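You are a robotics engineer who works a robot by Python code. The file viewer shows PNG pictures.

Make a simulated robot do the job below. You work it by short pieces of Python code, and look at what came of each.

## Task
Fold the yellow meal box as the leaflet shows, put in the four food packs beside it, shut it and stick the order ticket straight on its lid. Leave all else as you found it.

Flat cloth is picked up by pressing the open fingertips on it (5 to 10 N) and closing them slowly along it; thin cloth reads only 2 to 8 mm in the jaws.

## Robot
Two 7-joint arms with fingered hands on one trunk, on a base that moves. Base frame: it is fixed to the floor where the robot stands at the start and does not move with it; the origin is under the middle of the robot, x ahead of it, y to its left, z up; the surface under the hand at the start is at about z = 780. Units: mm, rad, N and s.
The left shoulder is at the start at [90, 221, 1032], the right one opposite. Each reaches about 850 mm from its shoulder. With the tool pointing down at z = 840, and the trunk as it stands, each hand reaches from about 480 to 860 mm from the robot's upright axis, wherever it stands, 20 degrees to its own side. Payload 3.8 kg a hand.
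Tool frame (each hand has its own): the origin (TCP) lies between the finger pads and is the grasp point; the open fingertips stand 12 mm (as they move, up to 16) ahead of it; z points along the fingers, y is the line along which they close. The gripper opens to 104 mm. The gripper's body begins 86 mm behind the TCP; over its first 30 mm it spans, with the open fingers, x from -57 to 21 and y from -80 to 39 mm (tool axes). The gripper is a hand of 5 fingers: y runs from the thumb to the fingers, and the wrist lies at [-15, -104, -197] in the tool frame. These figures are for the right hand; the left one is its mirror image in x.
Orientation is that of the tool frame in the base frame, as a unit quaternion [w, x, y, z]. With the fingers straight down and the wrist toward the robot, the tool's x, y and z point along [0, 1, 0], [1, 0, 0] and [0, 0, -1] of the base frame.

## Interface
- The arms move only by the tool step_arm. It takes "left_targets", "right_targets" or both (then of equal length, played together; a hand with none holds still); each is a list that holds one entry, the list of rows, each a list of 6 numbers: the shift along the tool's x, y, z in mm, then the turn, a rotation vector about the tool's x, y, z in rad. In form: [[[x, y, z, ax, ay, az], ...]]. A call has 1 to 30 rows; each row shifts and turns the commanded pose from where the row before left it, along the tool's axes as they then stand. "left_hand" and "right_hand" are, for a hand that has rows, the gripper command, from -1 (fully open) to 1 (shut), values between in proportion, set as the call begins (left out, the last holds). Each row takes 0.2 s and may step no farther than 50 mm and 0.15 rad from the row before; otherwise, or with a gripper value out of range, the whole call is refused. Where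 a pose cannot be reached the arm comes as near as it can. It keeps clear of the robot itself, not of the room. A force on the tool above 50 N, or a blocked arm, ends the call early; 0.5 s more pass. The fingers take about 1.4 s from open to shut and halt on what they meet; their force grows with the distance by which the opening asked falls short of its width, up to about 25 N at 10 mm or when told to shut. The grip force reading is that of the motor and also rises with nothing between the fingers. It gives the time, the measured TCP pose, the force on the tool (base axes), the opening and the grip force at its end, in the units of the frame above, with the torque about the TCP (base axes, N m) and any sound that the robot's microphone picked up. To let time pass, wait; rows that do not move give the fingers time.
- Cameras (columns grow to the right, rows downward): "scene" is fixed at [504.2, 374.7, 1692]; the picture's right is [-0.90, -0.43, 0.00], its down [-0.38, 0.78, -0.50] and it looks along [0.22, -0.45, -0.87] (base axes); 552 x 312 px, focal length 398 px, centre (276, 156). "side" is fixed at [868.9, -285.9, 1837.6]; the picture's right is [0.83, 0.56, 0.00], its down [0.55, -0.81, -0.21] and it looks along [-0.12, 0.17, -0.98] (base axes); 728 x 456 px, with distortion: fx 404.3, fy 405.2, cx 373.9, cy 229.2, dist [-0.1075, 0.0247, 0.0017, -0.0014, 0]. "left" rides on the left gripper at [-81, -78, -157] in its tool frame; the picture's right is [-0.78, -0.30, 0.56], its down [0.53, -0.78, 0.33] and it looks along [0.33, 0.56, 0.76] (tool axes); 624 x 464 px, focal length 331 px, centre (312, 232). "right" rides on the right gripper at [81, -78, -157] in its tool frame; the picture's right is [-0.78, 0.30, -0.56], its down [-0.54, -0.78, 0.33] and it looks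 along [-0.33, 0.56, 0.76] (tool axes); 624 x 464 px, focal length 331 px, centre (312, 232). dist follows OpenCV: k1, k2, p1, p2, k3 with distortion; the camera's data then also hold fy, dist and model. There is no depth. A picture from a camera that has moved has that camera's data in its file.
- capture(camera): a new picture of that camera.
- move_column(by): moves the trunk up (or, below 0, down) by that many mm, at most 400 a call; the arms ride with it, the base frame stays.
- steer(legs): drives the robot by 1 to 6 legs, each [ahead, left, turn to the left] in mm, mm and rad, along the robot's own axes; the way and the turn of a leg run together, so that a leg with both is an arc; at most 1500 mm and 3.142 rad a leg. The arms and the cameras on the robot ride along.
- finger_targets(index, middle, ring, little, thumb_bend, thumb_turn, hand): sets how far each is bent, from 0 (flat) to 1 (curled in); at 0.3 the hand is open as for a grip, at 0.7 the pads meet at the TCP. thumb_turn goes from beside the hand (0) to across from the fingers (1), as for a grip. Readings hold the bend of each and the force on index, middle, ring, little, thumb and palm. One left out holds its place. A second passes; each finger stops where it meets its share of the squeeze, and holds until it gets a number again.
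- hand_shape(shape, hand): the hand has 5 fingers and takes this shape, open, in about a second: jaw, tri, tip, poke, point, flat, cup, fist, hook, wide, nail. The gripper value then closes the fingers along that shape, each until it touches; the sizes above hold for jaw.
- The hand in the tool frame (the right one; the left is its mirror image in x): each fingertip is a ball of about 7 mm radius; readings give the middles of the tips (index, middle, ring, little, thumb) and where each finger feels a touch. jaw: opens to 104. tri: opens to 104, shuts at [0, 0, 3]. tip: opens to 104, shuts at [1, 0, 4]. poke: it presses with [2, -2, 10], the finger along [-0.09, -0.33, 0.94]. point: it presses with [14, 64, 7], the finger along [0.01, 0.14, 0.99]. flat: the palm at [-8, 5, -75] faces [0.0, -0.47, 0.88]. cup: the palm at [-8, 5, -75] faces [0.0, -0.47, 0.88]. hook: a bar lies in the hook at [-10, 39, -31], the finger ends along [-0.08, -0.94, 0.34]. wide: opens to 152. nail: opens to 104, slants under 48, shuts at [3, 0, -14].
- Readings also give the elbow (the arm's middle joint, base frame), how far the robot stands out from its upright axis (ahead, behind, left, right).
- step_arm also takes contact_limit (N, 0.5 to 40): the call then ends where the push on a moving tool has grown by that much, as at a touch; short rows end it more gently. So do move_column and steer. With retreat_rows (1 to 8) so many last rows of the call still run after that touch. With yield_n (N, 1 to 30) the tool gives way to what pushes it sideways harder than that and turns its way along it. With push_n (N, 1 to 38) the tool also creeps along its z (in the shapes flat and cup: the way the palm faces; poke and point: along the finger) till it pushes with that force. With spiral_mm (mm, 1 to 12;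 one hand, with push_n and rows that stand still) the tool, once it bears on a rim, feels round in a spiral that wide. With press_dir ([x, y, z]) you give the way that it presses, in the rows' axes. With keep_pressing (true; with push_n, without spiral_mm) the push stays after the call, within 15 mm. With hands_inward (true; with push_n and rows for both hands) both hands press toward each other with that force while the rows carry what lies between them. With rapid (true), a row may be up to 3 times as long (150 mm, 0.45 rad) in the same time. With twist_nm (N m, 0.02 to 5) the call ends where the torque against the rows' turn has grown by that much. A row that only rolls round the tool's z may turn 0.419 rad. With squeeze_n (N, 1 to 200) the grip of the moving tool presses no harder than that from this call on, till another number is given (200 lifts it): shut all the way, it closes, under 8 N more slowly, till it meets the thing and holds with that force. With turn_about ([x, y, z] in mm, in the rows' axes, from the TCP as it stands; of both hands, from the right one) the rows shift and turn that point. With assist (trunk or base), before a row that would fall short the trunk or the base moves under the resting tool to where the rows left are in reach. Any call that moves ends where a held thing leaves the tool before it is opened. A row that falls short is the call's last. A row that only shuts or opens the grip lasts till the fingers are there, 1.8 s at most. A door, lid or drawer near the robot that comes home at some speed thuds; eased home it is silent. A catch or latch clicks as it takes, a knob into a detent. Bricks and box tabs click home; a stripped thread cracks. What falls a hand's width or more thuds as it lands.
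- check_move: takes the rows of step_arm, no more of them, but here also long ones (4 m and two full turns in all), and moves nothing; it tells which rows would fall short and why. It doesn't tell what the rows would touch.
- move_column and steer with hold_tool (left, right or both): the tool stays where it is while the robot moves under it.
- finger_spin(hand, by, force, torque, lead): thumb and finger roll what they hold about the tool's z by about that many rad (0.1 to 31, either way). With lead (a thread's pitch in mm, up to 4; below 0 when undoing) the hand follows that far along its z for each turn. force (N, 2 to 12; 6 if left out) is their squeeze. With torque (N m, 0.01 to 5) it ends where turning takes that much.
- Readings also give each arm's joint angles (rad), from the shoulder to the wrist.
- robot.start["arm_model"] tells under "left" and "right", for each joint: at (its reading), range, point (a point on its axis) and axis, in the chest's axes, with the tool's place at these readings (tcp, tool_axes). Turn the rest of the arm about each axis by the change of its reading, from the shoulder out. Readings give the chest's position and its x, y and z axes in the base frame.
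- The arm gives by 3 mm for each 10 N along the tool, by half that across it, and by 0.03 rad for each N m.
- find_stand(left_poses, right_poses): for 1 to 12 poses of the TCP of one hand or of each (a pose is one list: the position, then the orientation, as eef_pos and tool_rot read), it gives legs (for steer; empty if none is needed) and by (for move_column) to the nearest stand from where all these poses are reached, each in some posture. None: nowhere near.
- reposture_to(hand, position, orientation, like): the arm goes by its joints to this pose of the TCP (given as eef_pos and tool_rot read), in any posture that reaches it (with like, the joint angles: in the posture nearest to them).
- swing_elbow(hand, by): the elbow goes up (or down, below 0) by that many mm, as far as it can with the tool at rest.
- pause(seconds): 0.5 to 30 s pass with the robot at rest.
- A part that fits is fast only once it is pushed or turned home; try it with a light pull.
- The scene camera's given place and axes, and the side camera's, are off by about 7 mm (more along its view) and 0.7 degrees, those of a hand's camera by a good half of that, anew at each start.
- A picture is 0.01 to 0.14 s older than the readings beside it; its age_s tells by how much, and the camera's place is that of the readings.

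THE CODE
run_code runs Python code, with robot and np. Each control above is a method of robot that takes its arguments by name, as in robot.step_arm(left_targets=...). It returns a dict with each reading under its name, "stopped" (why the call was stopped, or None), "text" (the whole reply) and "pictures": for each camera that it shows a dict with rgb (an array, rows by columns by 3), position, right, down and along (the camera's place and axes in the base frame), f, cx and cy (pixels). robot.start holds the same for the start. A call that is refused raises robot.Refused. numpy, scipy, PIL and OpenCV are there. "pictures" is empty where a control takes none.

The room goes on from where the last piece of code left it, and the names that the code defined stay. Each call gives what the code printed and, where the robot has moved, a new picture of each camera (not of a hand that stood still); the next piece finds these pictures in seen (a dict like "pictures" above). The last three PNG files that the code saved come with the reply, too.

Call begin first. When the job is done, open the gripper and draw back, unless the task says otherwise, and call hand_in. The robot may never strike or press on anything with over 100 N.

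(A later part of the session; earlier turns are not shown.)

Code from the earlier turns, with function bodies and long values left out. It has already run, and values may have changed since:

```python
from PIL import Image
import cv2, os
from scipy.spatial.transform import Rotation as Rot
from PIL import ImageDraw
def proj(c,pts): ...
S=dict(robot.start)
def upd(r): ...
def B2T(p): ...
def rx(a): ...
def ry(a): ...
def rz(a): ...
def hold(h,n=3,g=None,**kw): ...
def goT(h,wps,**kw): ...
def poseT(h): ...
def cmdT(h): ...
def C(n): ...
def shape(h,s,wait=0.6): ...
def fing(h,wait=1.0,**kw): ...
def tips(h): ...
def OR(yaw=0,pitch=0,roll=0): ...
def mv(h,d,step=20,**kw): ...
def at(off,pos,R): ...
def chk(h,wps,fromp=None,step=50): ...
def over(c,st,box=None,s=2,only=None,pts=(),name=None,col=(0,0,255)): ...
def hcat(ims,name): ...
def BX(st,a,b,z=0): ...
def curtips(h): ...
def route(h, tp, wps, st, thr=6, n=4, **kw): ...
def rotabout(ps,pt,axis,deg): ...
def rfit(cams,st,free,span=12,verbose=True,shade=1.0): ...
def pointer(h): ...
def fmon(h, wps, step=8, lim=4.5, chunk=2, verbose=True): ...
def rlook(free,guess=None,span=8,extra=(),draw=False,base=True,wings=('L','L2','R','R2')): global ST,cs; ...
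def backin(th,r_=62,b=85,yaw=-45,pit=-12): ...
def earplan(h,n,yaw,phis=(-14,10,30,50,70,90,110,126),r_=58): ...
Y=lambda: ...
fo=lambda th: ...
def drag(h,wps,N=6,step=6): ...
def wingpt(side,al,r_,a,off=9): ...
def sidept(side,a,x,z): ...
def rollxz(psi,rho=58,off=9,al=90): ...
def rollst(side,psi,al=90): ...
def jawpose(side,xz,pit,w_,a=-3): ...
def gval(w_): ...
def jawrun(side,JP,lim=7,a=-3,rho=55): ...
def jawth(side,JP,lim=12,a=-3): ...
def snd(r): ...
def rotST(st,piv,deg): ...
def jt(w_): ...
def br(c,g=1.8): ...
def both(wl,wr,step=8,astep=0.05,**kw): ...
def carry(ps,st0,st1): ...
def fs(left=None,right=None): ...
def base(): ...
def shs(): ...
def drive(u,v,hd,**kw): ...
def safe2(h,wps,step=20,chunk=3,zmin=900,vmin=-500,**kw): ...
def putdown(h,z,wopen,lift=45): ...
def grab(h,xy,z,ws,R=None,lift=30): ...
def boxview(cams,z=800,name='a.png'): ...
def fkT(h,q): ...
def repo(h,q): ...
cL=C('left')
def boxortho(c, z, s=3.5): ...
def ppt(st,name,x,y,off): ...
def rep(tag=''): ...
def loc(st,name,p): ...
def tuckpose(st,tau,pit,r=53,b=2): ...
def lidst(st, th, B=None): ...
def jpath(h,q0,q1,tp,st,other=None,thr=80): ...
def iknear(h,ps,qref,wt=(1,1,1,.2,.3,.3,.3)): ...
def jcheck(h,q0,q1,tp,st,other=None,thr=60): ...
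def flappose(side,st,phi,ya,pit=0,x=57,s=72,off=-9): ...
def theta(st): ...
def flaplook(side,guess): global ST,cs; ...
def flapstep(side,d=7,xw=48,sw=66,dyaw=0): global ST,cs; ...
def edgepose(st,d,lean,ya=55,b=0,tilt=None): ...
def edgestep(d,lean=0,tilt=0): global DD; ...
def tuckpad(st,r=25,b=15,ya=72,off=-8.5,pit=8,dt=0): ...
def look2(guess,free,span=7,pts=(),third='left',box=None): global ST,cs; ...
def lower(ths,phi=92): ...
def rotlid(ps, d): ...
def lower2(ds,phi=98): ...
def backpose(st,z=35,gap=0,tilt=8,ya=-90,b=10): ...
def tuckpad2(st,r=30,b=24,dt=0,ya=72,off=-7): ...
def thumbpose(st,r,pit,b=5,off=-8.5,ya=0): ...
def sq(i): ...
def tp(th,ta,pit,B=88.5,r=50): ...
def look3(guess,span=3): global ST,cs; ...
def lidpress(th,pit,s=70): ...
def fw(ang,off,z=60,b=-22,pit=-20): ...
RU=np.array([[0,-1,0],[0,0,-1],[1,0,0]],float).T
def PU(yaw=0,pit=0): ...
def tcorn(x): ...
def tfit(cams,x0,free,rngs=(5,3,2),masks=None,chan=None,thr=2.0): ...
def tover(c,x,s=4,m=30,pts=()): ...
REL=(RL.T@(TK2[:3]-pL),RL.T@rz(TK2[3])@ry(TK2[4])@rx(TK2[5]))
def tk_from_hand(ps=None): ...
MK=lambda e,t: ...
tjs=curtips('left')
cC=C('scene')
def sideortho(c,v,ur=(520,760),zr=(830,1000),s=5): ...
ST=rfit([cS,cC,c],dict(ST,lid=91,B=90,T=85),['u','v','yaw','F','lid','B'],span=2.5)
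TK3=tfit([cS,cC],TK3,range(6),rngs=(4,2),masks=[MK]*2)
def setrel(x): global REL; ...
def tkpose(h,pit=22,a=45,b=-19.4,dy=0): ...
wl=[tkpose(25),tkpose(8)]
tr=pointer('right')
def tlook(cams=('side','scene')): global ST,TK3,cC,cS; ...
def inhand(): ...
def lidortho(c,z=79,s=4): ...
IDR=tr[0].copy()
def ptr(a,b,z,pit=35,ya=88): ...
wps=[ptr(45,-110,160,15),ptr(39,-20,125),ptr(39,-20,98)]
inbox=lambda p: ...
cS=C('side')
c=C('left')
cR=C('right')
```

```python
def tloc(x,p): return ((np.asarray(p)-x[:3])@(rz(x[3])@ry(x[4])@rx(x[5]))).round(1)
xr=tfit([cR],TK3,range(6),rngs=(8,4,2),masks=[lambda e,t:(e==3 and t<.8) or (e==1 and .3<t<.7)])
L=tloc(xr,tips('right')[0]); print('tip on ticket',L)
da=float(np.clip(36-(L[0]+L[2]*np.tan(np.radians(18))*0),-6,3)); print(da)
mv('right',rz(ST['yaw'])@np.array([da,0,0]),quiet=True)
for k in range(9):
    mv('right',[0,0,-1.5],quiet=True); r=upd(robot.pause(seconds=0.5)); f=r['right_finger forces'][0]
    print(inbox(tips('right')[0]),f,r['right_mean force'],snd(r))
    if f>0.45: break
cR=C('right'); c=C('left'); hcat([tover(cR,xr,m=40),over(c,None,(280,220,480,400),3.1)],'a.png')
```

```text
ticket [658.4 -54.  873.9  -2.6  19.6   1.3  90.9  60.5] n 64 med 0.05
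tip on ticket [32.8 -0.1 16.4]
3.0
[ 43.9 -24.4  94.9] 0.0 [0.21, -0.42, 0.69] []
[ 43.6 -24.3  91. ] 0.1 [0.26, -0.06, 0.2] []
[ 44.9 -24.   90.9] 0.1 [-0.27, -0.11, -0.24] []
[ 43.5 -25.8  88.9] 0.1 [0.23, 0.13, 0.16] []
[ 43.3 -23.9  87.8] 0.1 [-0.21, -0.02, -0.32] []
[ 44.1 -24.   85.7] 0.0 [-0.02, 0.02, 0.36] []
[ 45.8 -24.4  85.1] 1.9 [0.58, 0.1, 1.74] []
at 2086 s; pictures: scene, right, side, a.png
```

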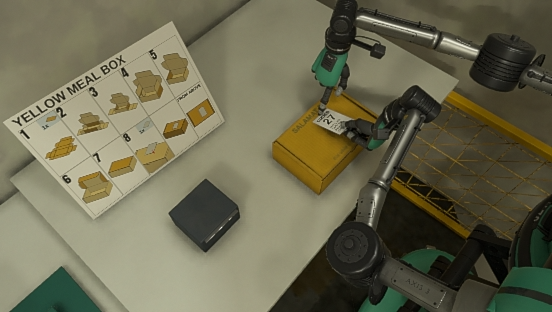

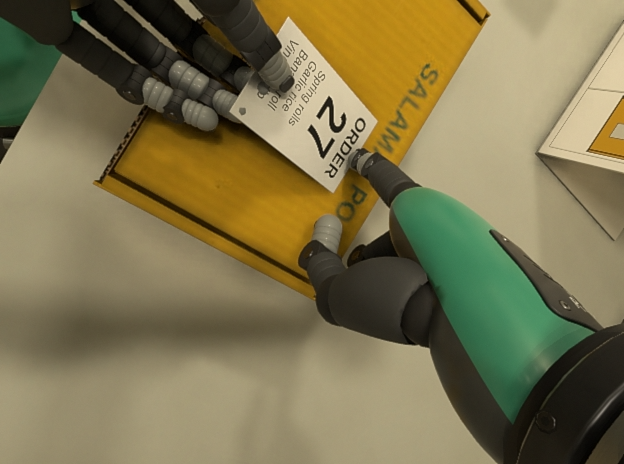

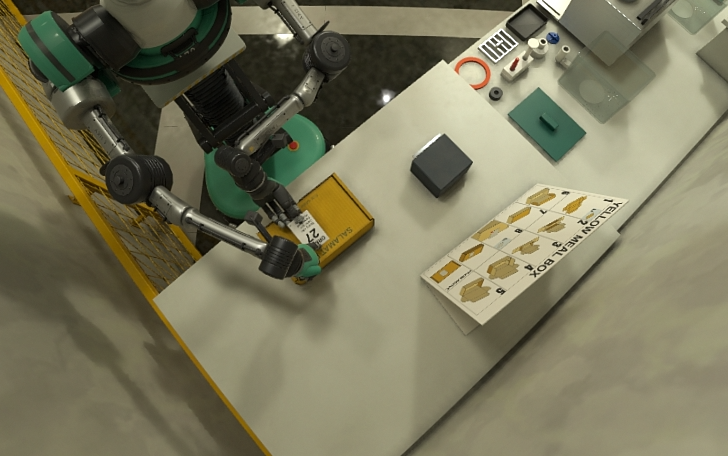

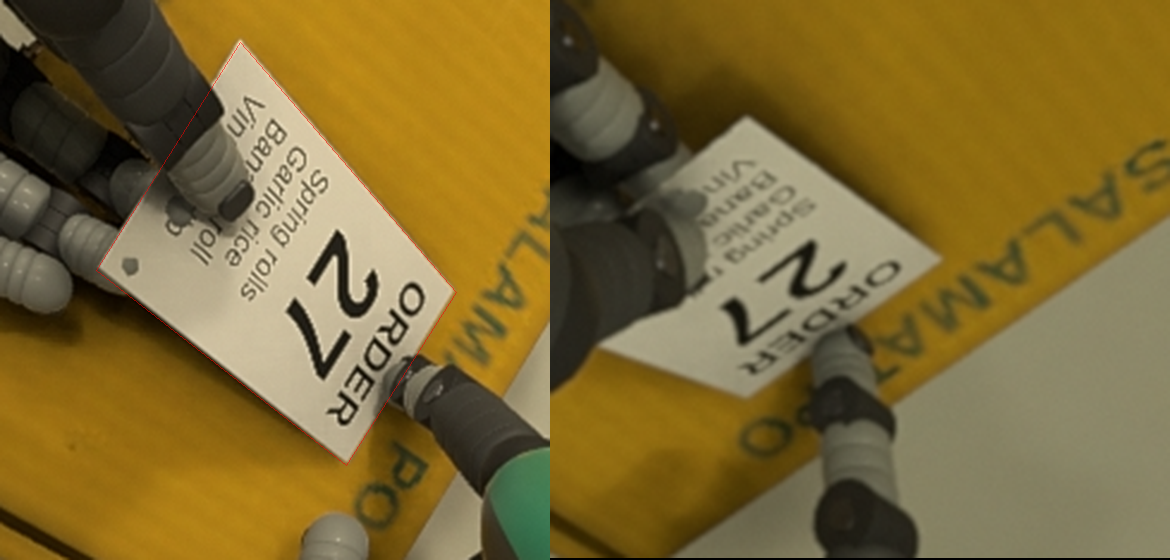

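```python
mv('right',[0,0,9],step=4,quiet=True); mv('right',rz(ST['yaw'])@np.array([-7,1.5,0]),step=4,quiet=True)
for k in range(9):
    mv('right',[0,0,-1.2],quiet=True); r=upd(robot.pause(seconds=0.5)); f=r['right_finger forces'][0]
    print(inbox(tips('right')[0]),f,r['right_mean force'],snd(r))
    if f>0.45: break
cR=C('right'); c=C('left'); hcat([tover(cR,xr,m=40),over(c,None,(280,220,480,400),3.1)],'a.png')
```

```text
[ 37.2 -20.8  93.8] 0.0 [-0.03, -0.32, -0.24] []
[ 37.9 -22.8  93.2] 0.0 [-0.39, -0.34, -0.22] []
[ 37.7 -22.   91.6] 0.0 [-0.26, -0.23, -0.05] []
[ 37.2 -18.3  90.9] 0.0 [-0.09, 0.0, 0.63] []
[ 39.8 -14.8  89.9] 0.3 [0.14, 0.13, 0.08] []
[ 40.5 -25.2  88.4] 3.5 [0.46, 0.84, 3.59] []
at 2095 s; pictures: scene, right, side, a.png
```

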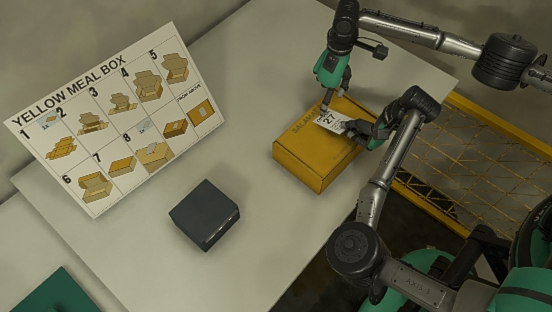

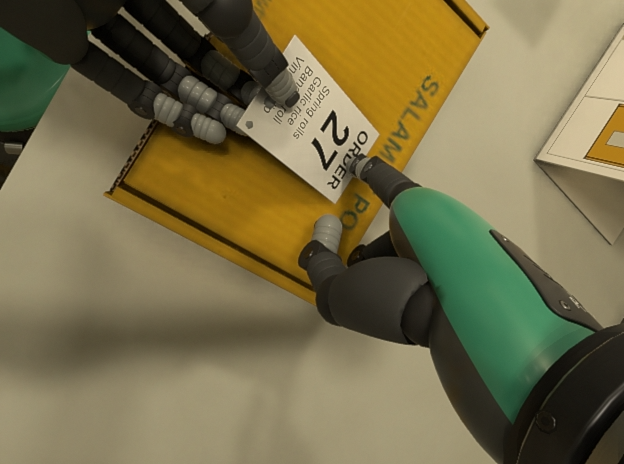

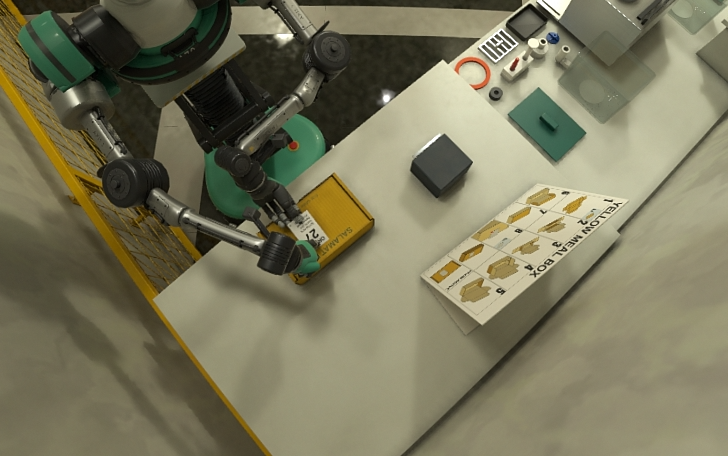

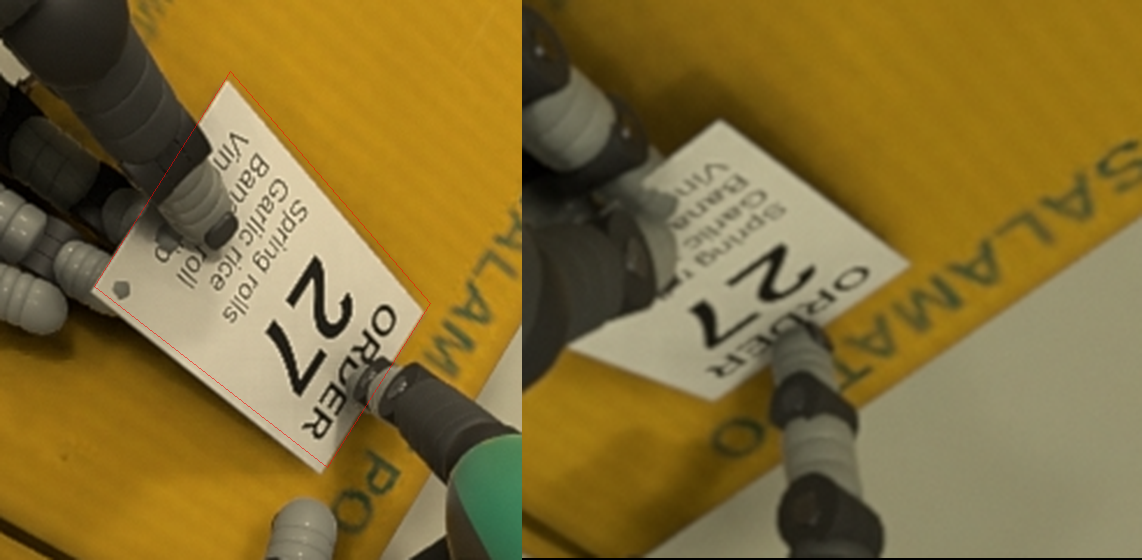

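```python
r=upd(robot.pause(seconds=1.0)); print(inbox(tips('right')[0]),r['right_finger forces'][0],r['left_finger forces'],inbox(cmdT('right')[0]+cmdT('right')[1]@IDR))
def relfit(c,x0,mask,free=range(6)):
    st=rfit([c],ST,['u','v','yaw'],span=4,verbose=False)
    x=tfit([c],x0,free,rngs=(8,4,2),masks=[mask]); co=((tcorn(x)-BX(st,0,0,0))@rz(st['yaw']))
    print('   box',[round(float(st[k]),1) for k in('u','v','yaw')],'rel yaw',round(x[3]-st['yaw'],1),'corners',co.round(1).tolist()); return st,x
cR=C('right'); c=C('left'); cS=C('side'); cC=C('scene')
sR,xR=relfit(cR,xr+np.array([0,-1.5,0,-1.5,0,0,0,0]),lambda e,t:(e==3 and t<.8) or (e==1 and .3<t<.7))
sL,xL=relfit(c,xr+np.array([-1,2,0,-1.5,0,0,0,0]),lambda e,t:e==3 or(e==0 and t<.5) or (e==1 and .25<t<.7))
sC,xC=relfit(cC,xr,lambda e,t:e==3 or (e==1 and .1<t<.7),free=[0,1,3])
ONLY=['F','B','L','R','L1','R1','lid']
hcat([over(cR,sR,(90,0,500,320),2.2,only=ONLY),over(c,sL,(180,10,590,420),1.7,only=ONLY)],'a.png')
```

```text
[ 41.  -21.6  85.8] 2.1 [7.2, 1.9, 0.9, 0.0, 9.9, 0.0] [ 35.  -18.5  89.3]
ticket [659.2 -54.2 873.5  -3.4  20.1   0.5  90.9  60.5] n 64 med 0.06
   box [654.9, -31.9, -2.1] rel yaw -1.2 corners [[-38.2, -51.5, 107.9], [47.1, -53.3, 76.7], [48.6, 7.2, 77.2], [-36.8, 9.0, 108.4]]
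ticket [654.8 -51.5 875.6  -3.6  19.5   0.2  90.9  60.5] n 46 med 0.03
   box [652.2, -29.3, -2.2] rel yaw -1.5 corners [[-40.2, -51.2, 109.6], [45.5, -53.4, 79.3], [47.1, 7.1, 79.5], [-38.6, 9.3, 109.8]]
ticket [658.6 -55.1 873.9  -2.7  19.6   1.3  90.9  60.5] n 55 med 0.24
   box [655.0, -32.8, -2.5] rel yaw -0.1 corners [[-38.6, -52.2, 107.5], [47.0, -52.4, 77.0], [47.6, 8.0, 78.3], [-38.0, 8.3, 108.8]]
at 2096 s; pictures: scene, side, a.png
```

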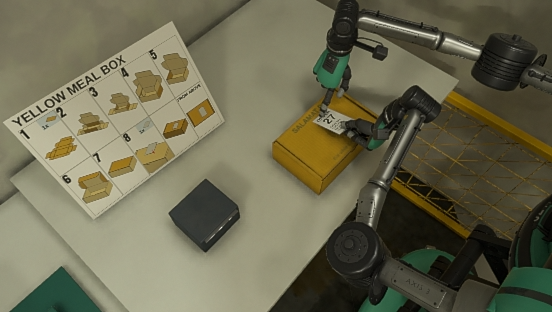

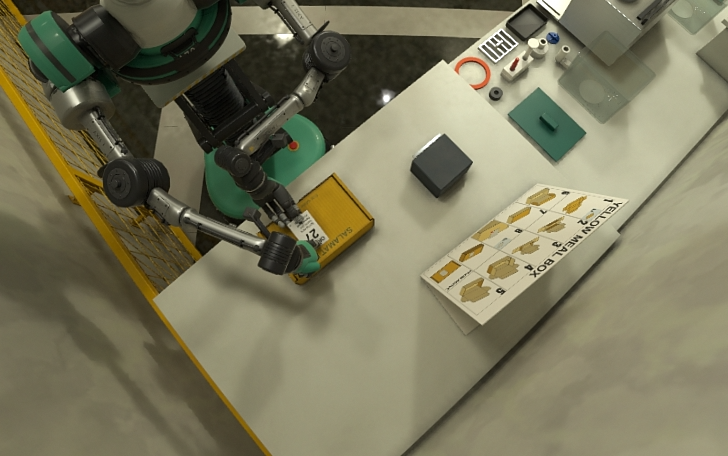

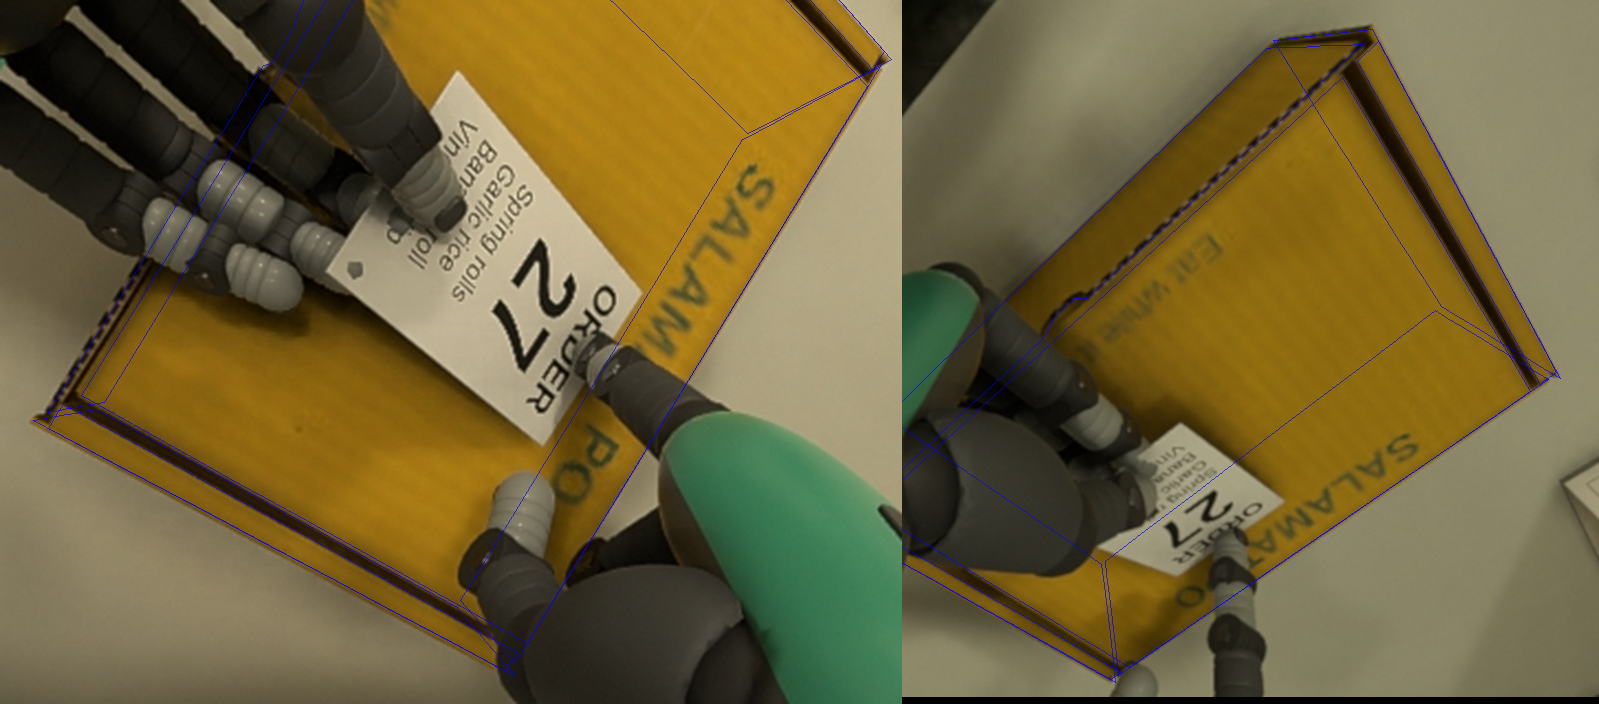

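```python
print(S['left_bend'])
fing('left',thumb_bend=0.5,wait=0.5); rep(); print(inbox(tips('left')).tolist(),inbox(tips('right')[0]))
c1=C('right')
d=rz(ST['yaw'])@np.array([-1,0,0.])
r=mv('left',d*9+np.array([0,0,1]),step=2.5,quiet=True); print(r['stopped'],snd(r)); rep()
c2=C('right')
r=mv('left',d*16+np.array([0,0,2]),step=3,quiet=True); print(r['stopped'],snd(r)); r=upd(robot.pause(seconds=0.6)); rep(); print(snd(r),inbox(tips('right')[0]))
c3=C('right')
hcat([over(x,None,(140,0,420,240),2.3) for x in (c1,c2,c3)],'a.png')
```

```text
[0.69, 0.71, 0.71, 0.72, 0.7, 1.0]
left [0.7, 0.71, 0.71, 0.72, 0.58, 1.0] [[-5.2, 2.9, 4.1], [10.9, 3.1, 2.7], [28.1, 1.4, 0.6], [42.5, 1.9, -12.2], [4.3, -35.8, 2.5]]
 L [0.0, 0.1, 0.0, 0.0, 0.0, 0.0] [-0.1 -0.  -0.1] R [0.0, 0.1, 0.0, 0.1, 0.0, 0.1] [0.1 0.4 0.3] elb [ 411. -245. 1102.]
[[-32.8, -13.6, 102.5], [-34.8, -29.5, 100.9], [-36.6, -46.8, 101.1], [-48.9, -61.3, 104.5], [-17.6, -28.1, 136.4]] [ 38.  -21.5  87.5]
None []
 L [0.0, 0.1, 0.0, 0.0, 0.0, 0.1] [0.5 1.2 0.4] R [0.1, 0.0, 0.0, 0.1, 0.0, 0.0] [-0.2  0.4  0.3] elb [ 411. -245. 1102.]
None []
 L [0.0, 0.0, 0.1, 0.0, 0.1, 0.0] [-0.5 -0.5  0.3] R [0.0, 0.0, 0.0, 0.0, 0.0, 0.0] [-0.8 -0.5  0.6] elb [ 411. -245. 1102.]
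[] [ 37.9 -21.6  87.5]
at 2101 s; pictures: scene, left, side, a.png
```

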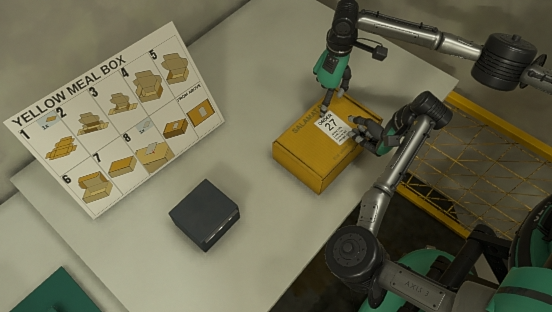

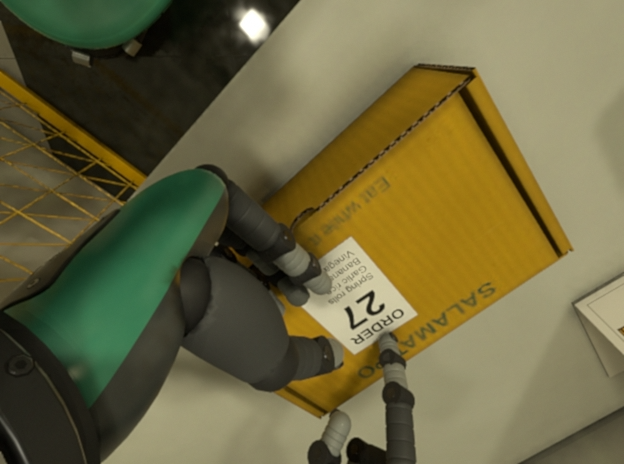

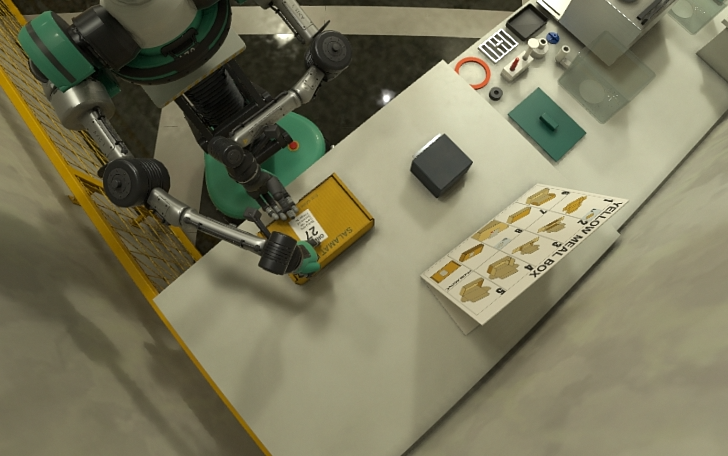

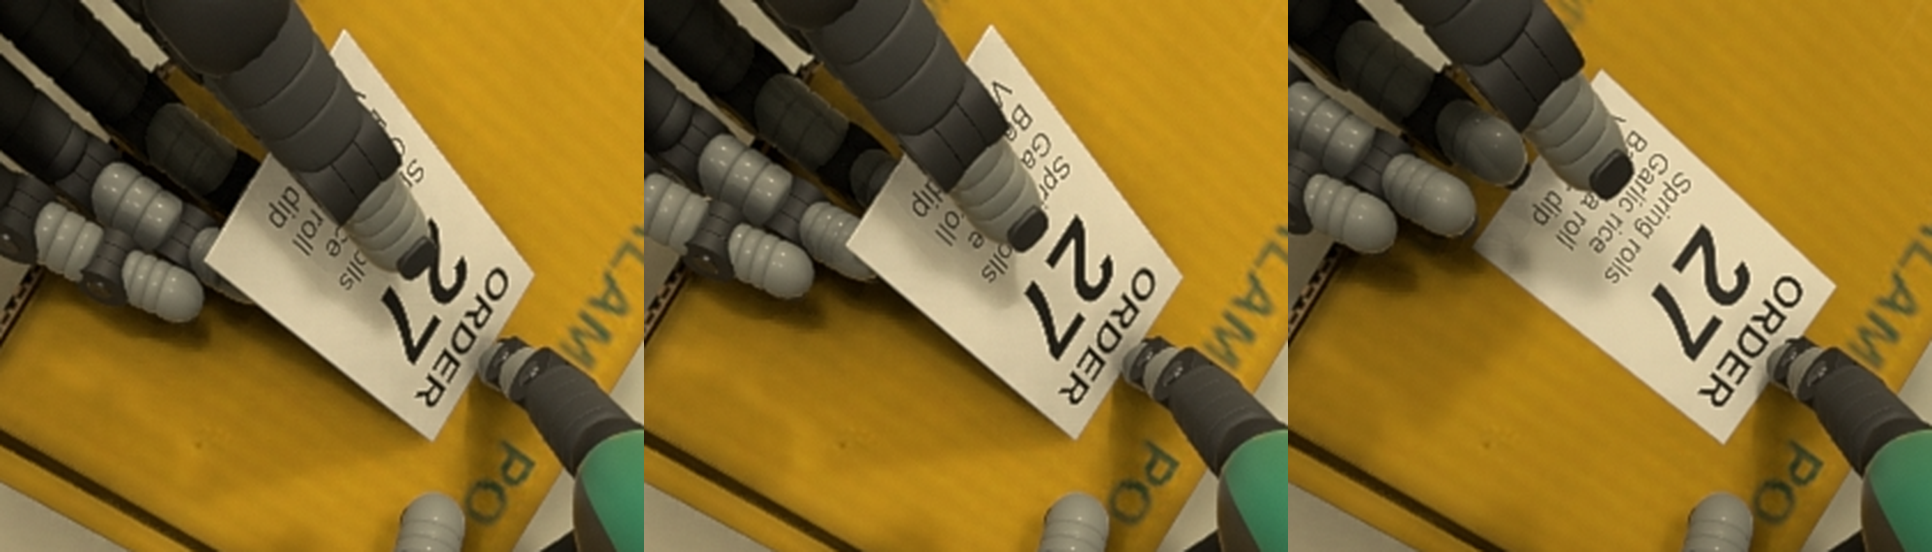

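```python
mv('right',[0,0,8],step=3,quiet=True)
p,R=cmdT('left'); wl=[(p+np.array([-10,0,25]),R),(p+np.array([-10,110,70]),R)]
if chk('left',wl): goT('left',wl,step=12)
p,R=cmdT('right'); wr=[(p+np.array([0,0,20]),R),ptr(20,-120,140,20)]
if chk('right',wr): goT('right',wr,step=12)
upd(robot.pause(seconds=0.8))
def measure(x0=None):
    global cS,cC,cR,cL,ST,TKF
    cS=C('side'); cC=C('scene'); cR=C('right'); cL=C('left')
    ST=rfit([cS,cC],ST,['u','v','yaw'],span=2)
    x0=TKF if x0 is None else x0
    TKF=tfit([cS,cC],x0,[0,1,3],rngs=(5,3,2)); print('   fixed cams: centre',inbox(TKF[:3]),'rel yaw',round(TKF[3]-ST['yaw'],1))
    for c in (cS,cR):
        st=rfit([c],ST,['u','v','yaw'],span=3,verbose=False); x=tfit([c],TKF,[0,1,3],rngs=(7,4,2))
        print('   centre',((x[:3]-BX(st,0,0,0))@rz(st['yaw'])).round(1),'rel yaw',round(x[3]-st['yaw'],1))
    hcat([lidortho(cS,s=3.2.__floor__()),lidortho(cR,s=3)],'a.png')
measure(np.r_[BX(ST,-4,-22,78.7),ST['yaw']-1,-0.8,0,90.9,60.5])
```

```text
L T[585.7  64.1 960.4] F[ 0.7 -0.2 -0.9] ff[0.1, 0.0, 0.0, 0.0, 0.0, 0.0] err[0.1 0.8 0.4] ae0.4 elb[ 396.  354. 1067.] 
R T[ 677.  -255.   929.2] F[-0.3  0.3  0. ] ff[0.0, 0.0, 0.0, 0.0, 0.1, 0.0] err[ 3.4 -0.1  0.3] ae0.1 elb[ 370. -353. 1091.] 
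{'u': 654.1, 'v': -31.9, 'yaw': -2.5}
ticket [648.3 -49.7 859.7  -6.2  -0.8   0.   90.9  60.5] n 173 med 0.09
   fixed cams: centre [ -5.  -18.   78.7] rel yaw -3.6
ticket [648.3 -49.8 859.7  -6.   -0.8   0.   90.9  60.5] n 92 med 0.1
   centre [ -5.1 -18.1  78.7] rel yaw -3.5
ticket [647.2 -51.4 859.7  -5.4  -0.8   0.   90.9  60.5] n 91 med 0.2
   centre [ -5.  -19.1  78.7] rel yaw -2.8
at 2109 s; pictures: scene, right, left, side, a.png
```

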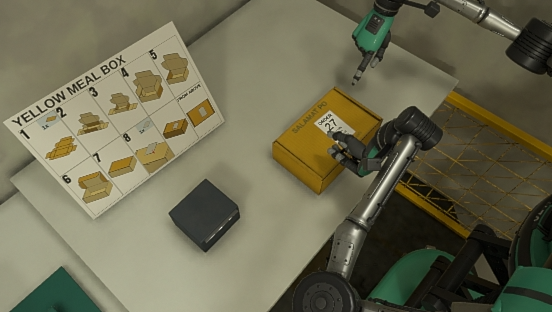

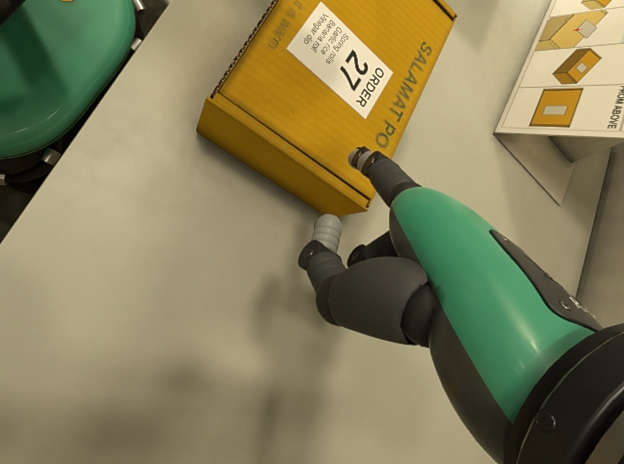

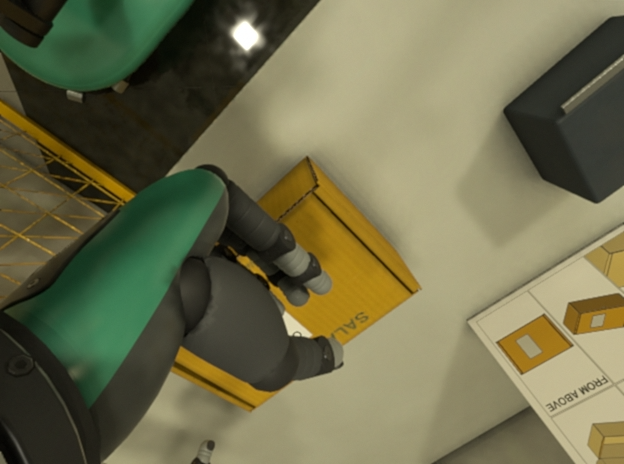

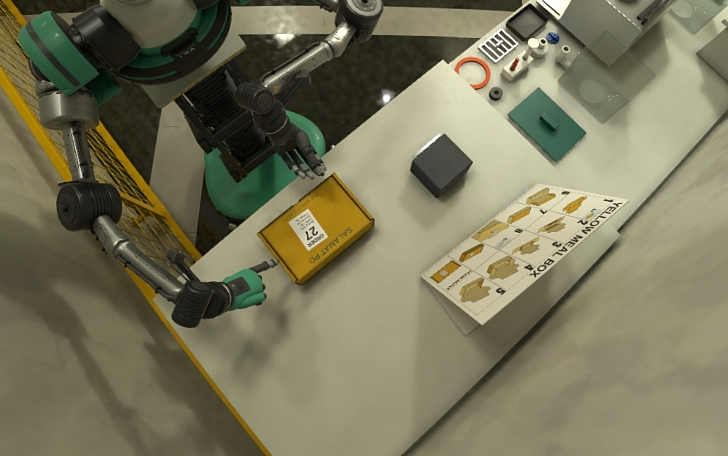

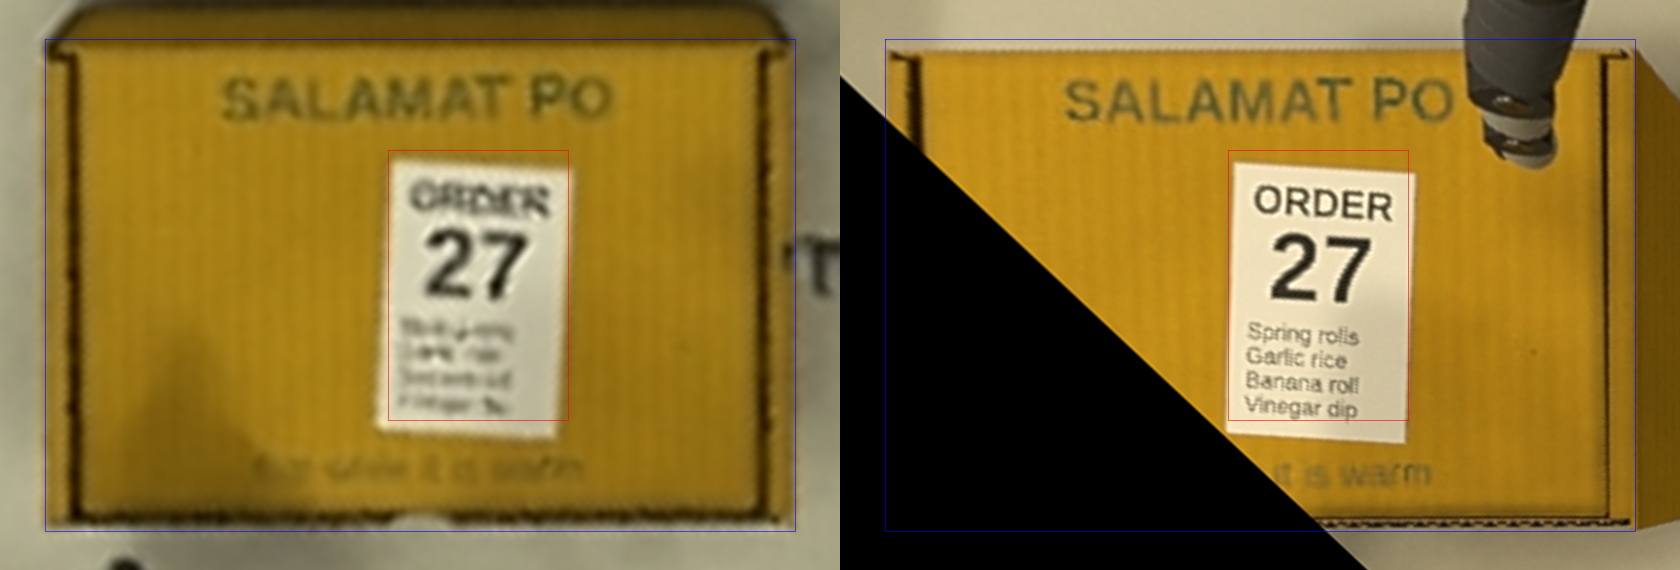

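```python
p,R=cmdT('left'); w=(np.array([580,230,975.]),R)
if route('left',curtips('left'),[w],ST,thr=30,skip=('ticket',)): goT('left',[w],step=20)
mv('right',[0,0,30],quiet=True)
shape('right','jaw',0.6); hold('right',5,g=gval(42),quiet=True); tq=curtips('right'); print(tq)
MIDP=(tq[4]+(tq[0]+tq[1])/2)/2
def jp(h,pit=0,da=0,db=0,dy=0): return at(MIDP,np.r_[TKF[:2],859.7+7+h]+rz(ST['yaw'])@np.array([da,db,0]),OR(TKF[3]+dy,pit))
wps=[(np.array([650,-140,950.]),OR(40,0)),jp(45),jp(8)]
if route('right',tq,wps,ST,thr=15,other=('left',curtips('left'),poseT('left'))):
    safe2('right',wps[:2],step=20); goT('right',wps[2:],step=6); upd(robot.pause(seconds=0.6))
print(inbox(tips('right')).tolist(),S['right_joint angles'])
```

```text
L T[577.9 229.7 976.2] F[-1.  -0.   0.9] ff[0.0, 0.0, 0.1, 0.0, 0.0, 0.0] err[-2.1 -0.3  1.2] ae0.4 elb[ 280.  487. 1109.] 
[[  5.5  28.1   3.5]
 [-10.9  28.2   4.6]
 [-27.   29.4   0.3]
 [-42.7  31.  -12.3]
 [  0.2 -29.3   3.4]]
right near: {'lid': (8.0, 'm8', np.float64(3.0))}
R T[651.2 -46.4 914.8] F[ 0.1  0.2 -0.3] ff[0.1, 0.1, 0.0, 0.0, 0.0, 0.0] err[ 2.2  2.1 -0.6] ae0.1 elb[ 365. -307. 1020.] 
R T[650.7 -48.3 877. ] F[-0.   0.2  0.3] ff[0.1, 0.0, 0.0, 0.0, 0.0, 0.1] err[ 1.7  0.2 -1.4] ae0.1 elb[ 355. -310. 1008.] 
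[[25.7, -12.8, 92.8], [24.8, -29.2, 91.7], [25.0, -45.3, 96.0], [25.6, -61.1, 108.6], [-31.9, -14.5, 92.9]] [1.098, 0.387, -1.066, 1.67, 0.447, -1.524, 1.054]
at 2125 s; pictures: scene, right, left, side
```

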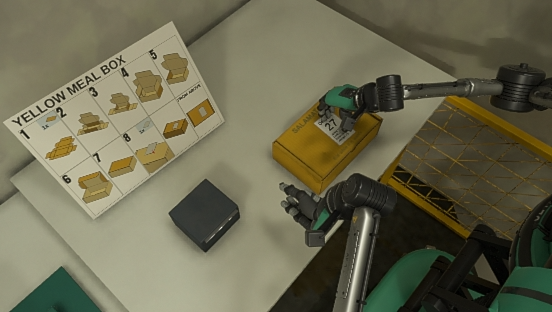

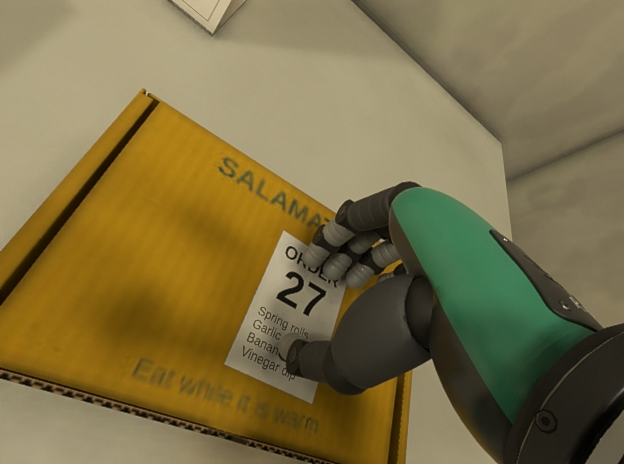

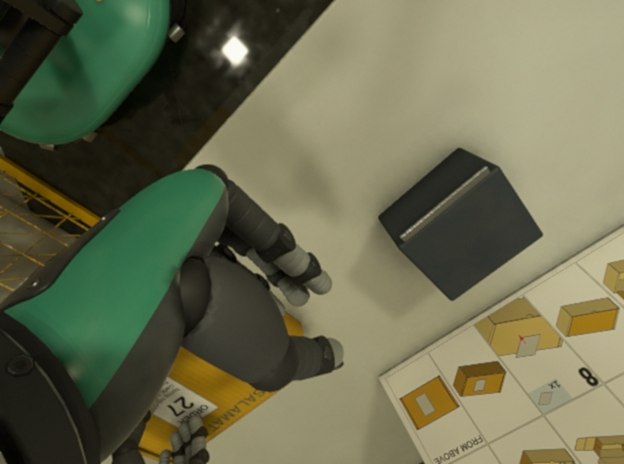

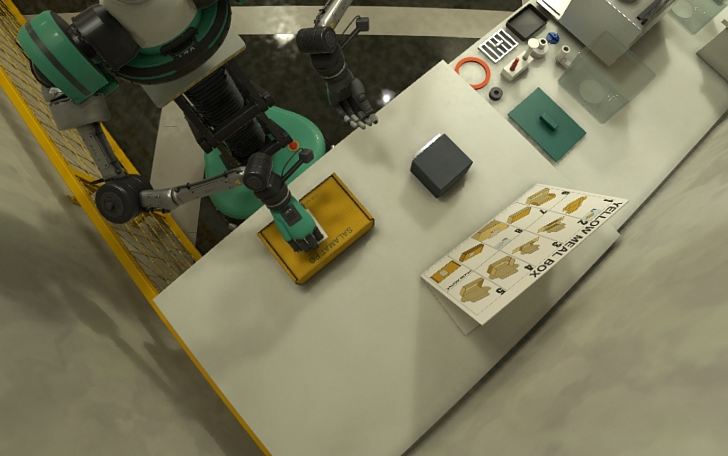

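```python
goT('right',[jp(5.5,pit=-1.8)],step=3,quiet=True)
for k in range(10):
    r=upd(robot.pause(seconds=0.5)); f=r['right_finger forces']; t=inbox(tips('right'))
    print(t[[0,1,4],2],f,snd(r))
    if max(f)>0.25: break
    mv('right',[0,0,-0.7],quiet=True)
```

```text
[90.1 89.  88.7] [0.0, 0.0, 0.0, 0.0, 0.0, 0.0] []
[90.  88.9 88.6] [0.0, 0.0, 0.0, 0.0, 0.0, 0.0] []
[90.1 89.  88.7] [0.1, 0.0, 0.1, 0.0, 0.0, 0.1] []
[89.1 88.  87.7] [0.0, 0.0, 0.0, 0.1, 0.0, 0.0] []
[89.1 88.  87.7] [0.1, 0.0, 0.0, 0.1, 0.0, 0.0] []
[87.7 86.6 86.3] [0.1, 0.1, 0.0, 0.0, 0.1, 0.0] []
[87.8 86.7 86.4] [0.0, 0.0, 0.0, 0.1, 0.0, 0.0] []
[87.6 86.5 86.2] [0.5, 0.0, 0.0, 0.0, 0.0, 0.1] []
at 2133 s; pictures: scene, right, side
```

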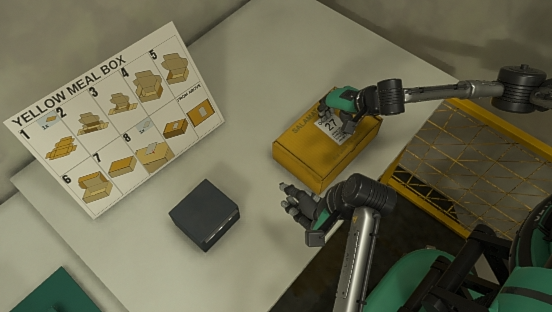

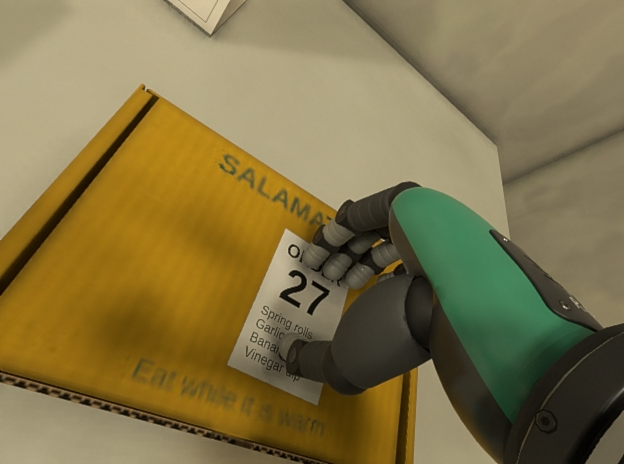

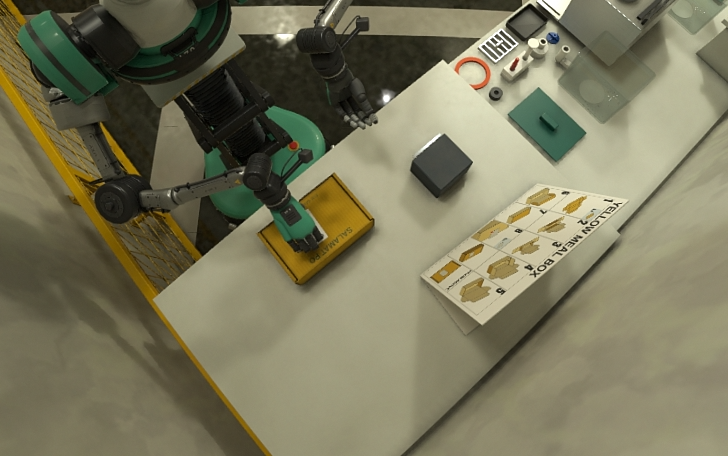

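```python
AXb=rz(ST['yaw'])@np.array([0,1.,0])
for k in range(6):
    p,R=cmdT('right'); goT('right',[rotabout((p,R),p+R@tq[0],AXb,-0.7)],quiet=True)
    r=upd(robot.pause(seconds=0.5)); f=r['right_finger forces']; t=inbox(tips('right')); print(t[[0,1,4]].tolist(),f,snd(r))
    if f[4]>0.2 or max(f)>1.6: break
```

```text
[[27.9, -12.2, 88.3], [27.0, -28.6, 87.2], [-29.6, -13.9, 85.9]] [0.0, 0.0, 0.0, 0.0, 1.4, 0.1] []
at 2134 s; pictures: scene, side
```

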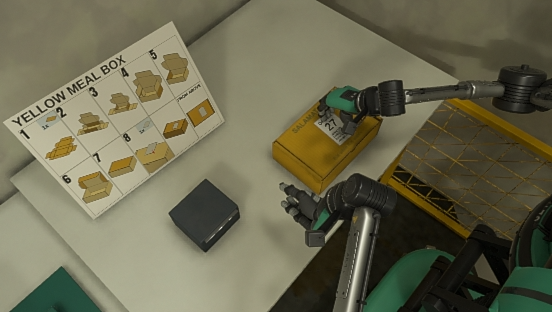

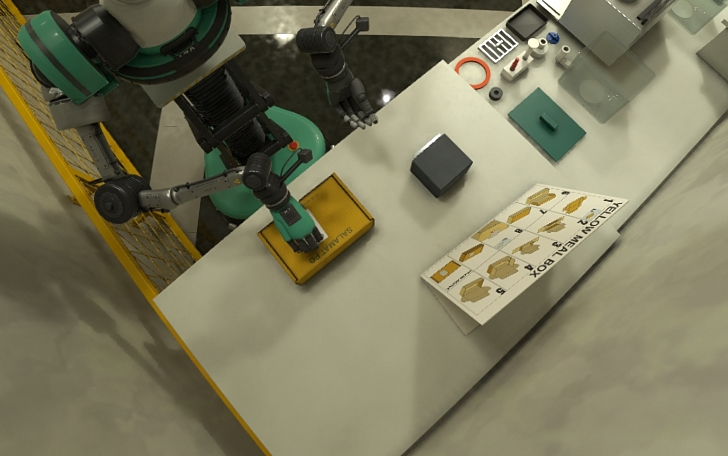

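```python
MR=lambda e,t:(e==0) or (e==1 and t<.75) or (e==3 and t>.7)
def rmeas():
    global TKF
    c=C('right'); st=rfit([c],ST,['u','v','yaw'],span=3,verbose=False); x=tfit([c],TKF,[0,1,3],rngs=(8,4,2),masks=[lambda e,t:(e==0 and t>.15) or (e==1 and t<.7)])
    cen=((x[:3]-BX(st,0,0,0))@rz(st['yaw'])); print('   box',[round(float(st[k]),1) for k in('u','v','yaw')],'centre',cen.round(1),'rel yaw',round(x[3]-st['yaw'],1)); TKF=x; return c,cen,x[3]-st['yaw']
c1,cen,ry_=rmeas()
p,R=cmdT('right'); tt=p+R@tq[4]; w=rotabout((p,R),tt,(0,0,1),3.2); w=rotabout(w,tt,AXb,0.35); w=(w[0]+rz(ST['yaw'])@np.array([4.3,-2.2,0.1]),w[1])
goT('right',[w],step=1.2,quiet=True); r=upd(robot.pause(seconds=0.6)); print(inbox(tips('right'))[[0,1,4]].tolist(),r['right_finger forces'],B2T(r['right_mean force']).round(1),snd(r))
c2,cen,ry_=rmeas()
hcat([tover(c1,TKF,m=60),tover(c2,TKF,m=60)],'a.png')
```

```text
ticket [648.8 -50.1 859.7  -6.1  -0.8   0.   90.9  60.5] n 53 med 0.12
   box [655.6, -31.9, -2.0] centre [ -6.2 -18.4  78.7] rel yaw -4.1
[[31.2, -10.9, 89.0], [31.3, -27.2, 87.9], [-25.5, -15.6, 87.5]] [0.4, 0.0, 0.0, 0.0, 2.8, 0.1] [-1.1  0.1  3. ] []
ticket [646.3 -50.2 859.7  -6.1  -0.8   0.   90.9  60.5] n 56 med 0.08
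   box [653.0, -31.6, -2.0] centre [ -6.1 -18.8  78.7] rel yaw -4.1
at 2136 s; pictures: scene, right, side, a.png
```

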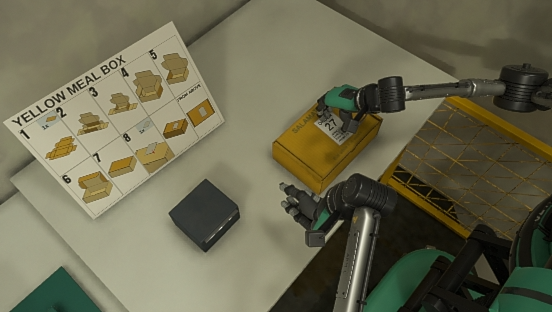

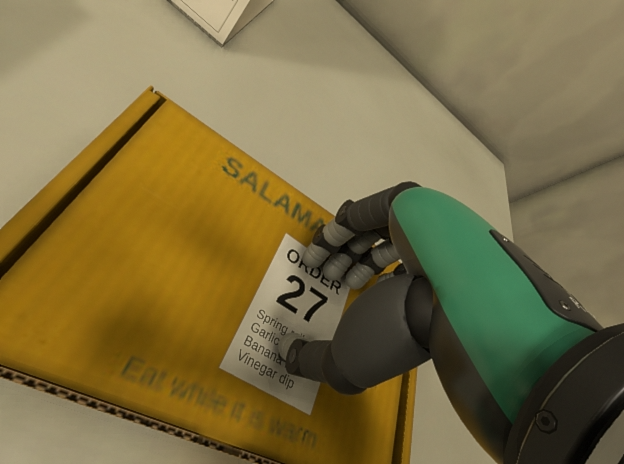

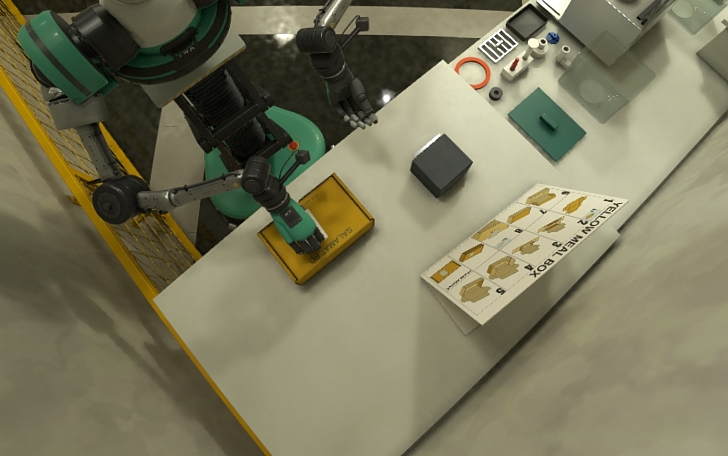

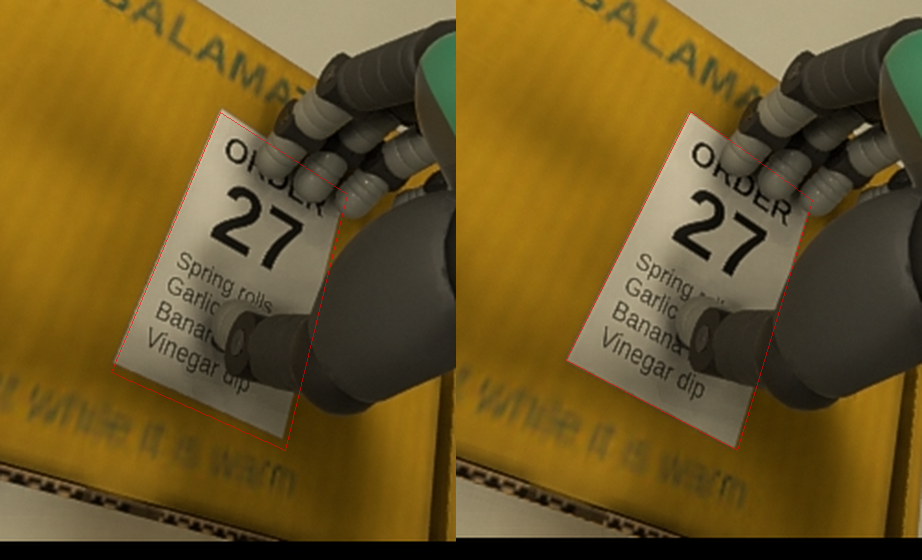

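```python
mv('right',[0,0,10],step=4,quiet=True); mv('right',[0,0,60],quiet=True)
shape('right','flat',0.8); fing('right',index=0.07,ring=0.07,wait=0.8); tq=curtips('right')
MIDP=(tq[0]+tq[2])/2
def lvl(ya,pit):
    best=min(np.arange(-15,15,.1),key=lambda ro:abs((OR(ya,pit,ro)@(tq[0]-tq[2]))[2])); return OR(ya,pit,best),best
Rp,ro=lvl(35,-12); print(ro,(tq-MIDP)@Rp.T)
cen=BX(ST,-5.5,-18.5,78.7)
def pp(h): return at(MIDP,cen+np.array([0,0,7.5+h]),Rp)
wps=[pp(60),pp(7)]
if route('right',tq,wps,ST,thr=15,other=('left',curtips('left'),poseT('left'))):
    safe2('right',wps[:1],step=20); goT('right',wps[1:],step=6)
    for k in range(12):
        r=upd(robot.pause(seconds=0.5)); f=r['right_finger forces']; t=inbox(tips('right'))
        print(t[[0,1,2],2],f,snd(r))
        if max(f)>0.3: break
        mv('right',[0,0,-1.0],quiet=True)
print(t.tolist(),S['right_joint angles'])
```

```text
right [0.08, 0.0, 0.06, 0.0, 0.71, 0.0] [[10.7, 89.8, -17.5], [-10.2, 105.4, -19.2], [-31.0, 90.7, -15.9], [-54.4, 75.2, -35.8], [41.0, 56.5, -46.3]]
-1.9000000000000465 [[-12.35  16.83   0.01]
 [ 11.69   8.23   5.6 ]
 [ 12.35 -16.83  -0.01]
 [  9.44 -46.6   16.98]
 [-61.68  20.42  20.26]]
right near: {'lid': (9.0, 'r8', np.float64(2.0))}
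R T[575.5 -89.6 893. ] F[ 0.   0.8 -0.2] ff[0.0, 0.1, 0.0, 0.0, 0.1, 0.1] err[2.6 1.2 1.2] ae0.4 elb[ 262. -436. 1028.] 
R T[575.  -90.7 838.1] F[-0.5 -0.   0. ] ff[0.1, 0.0, 0.0, 0.1, 0.1, 0.0] err[ 2.1  0.2 -0.7] ae0.2 elb[ 247. -429. 1007.] 
[92.3 97.9 92.3] [0.1, 0.0, 0.0, 0.0, 0.1, 0.1] []
[90.2 95.8 90.2] [0.1, 0.0, 0.0, 0.1, 0.0, 0.0] []
[90.9 96.5 90.9] [0.0, 0.1, 0.1, 0.0, 0.0, 0.1] []
[88.3 93.9 88.3] [0.0, 0.1, 0.0, 0.0, 0.0, 0.0] []
[86.9 92.5 86.9] [0.0, 0.0, 0.0, 0.0, 0.1, 0.0] []
[86.6 92.2 86.6] [0.0, 0.0, 0.1, 0.1, 0.1, 0.0] []
[85.2 90.8 85.2] [0.1, 0.0, 0.0, 0.0, 0.0, 0.1] []
[85.  90.6 85. ] [0.2, 0.0, 0.0, 0.0, 0.0, 0.0] []
[83.8 90.6 85. ] [1.4, 0.0, 0.1, 0.1, 0.0, 0.0] []
[[-15.4, -2.7, 83.8], [8.4, -9.1, 90.6], [10.3, -34.1, 85.0], [8.7, -64.0, 102.1], [-65.5, -0.4, 105.0]] [0.813, 0.894, -1.038, 2.042, 0.641, -0.824, 0.459]
at 2155 s; pictures: scene, right, side
```

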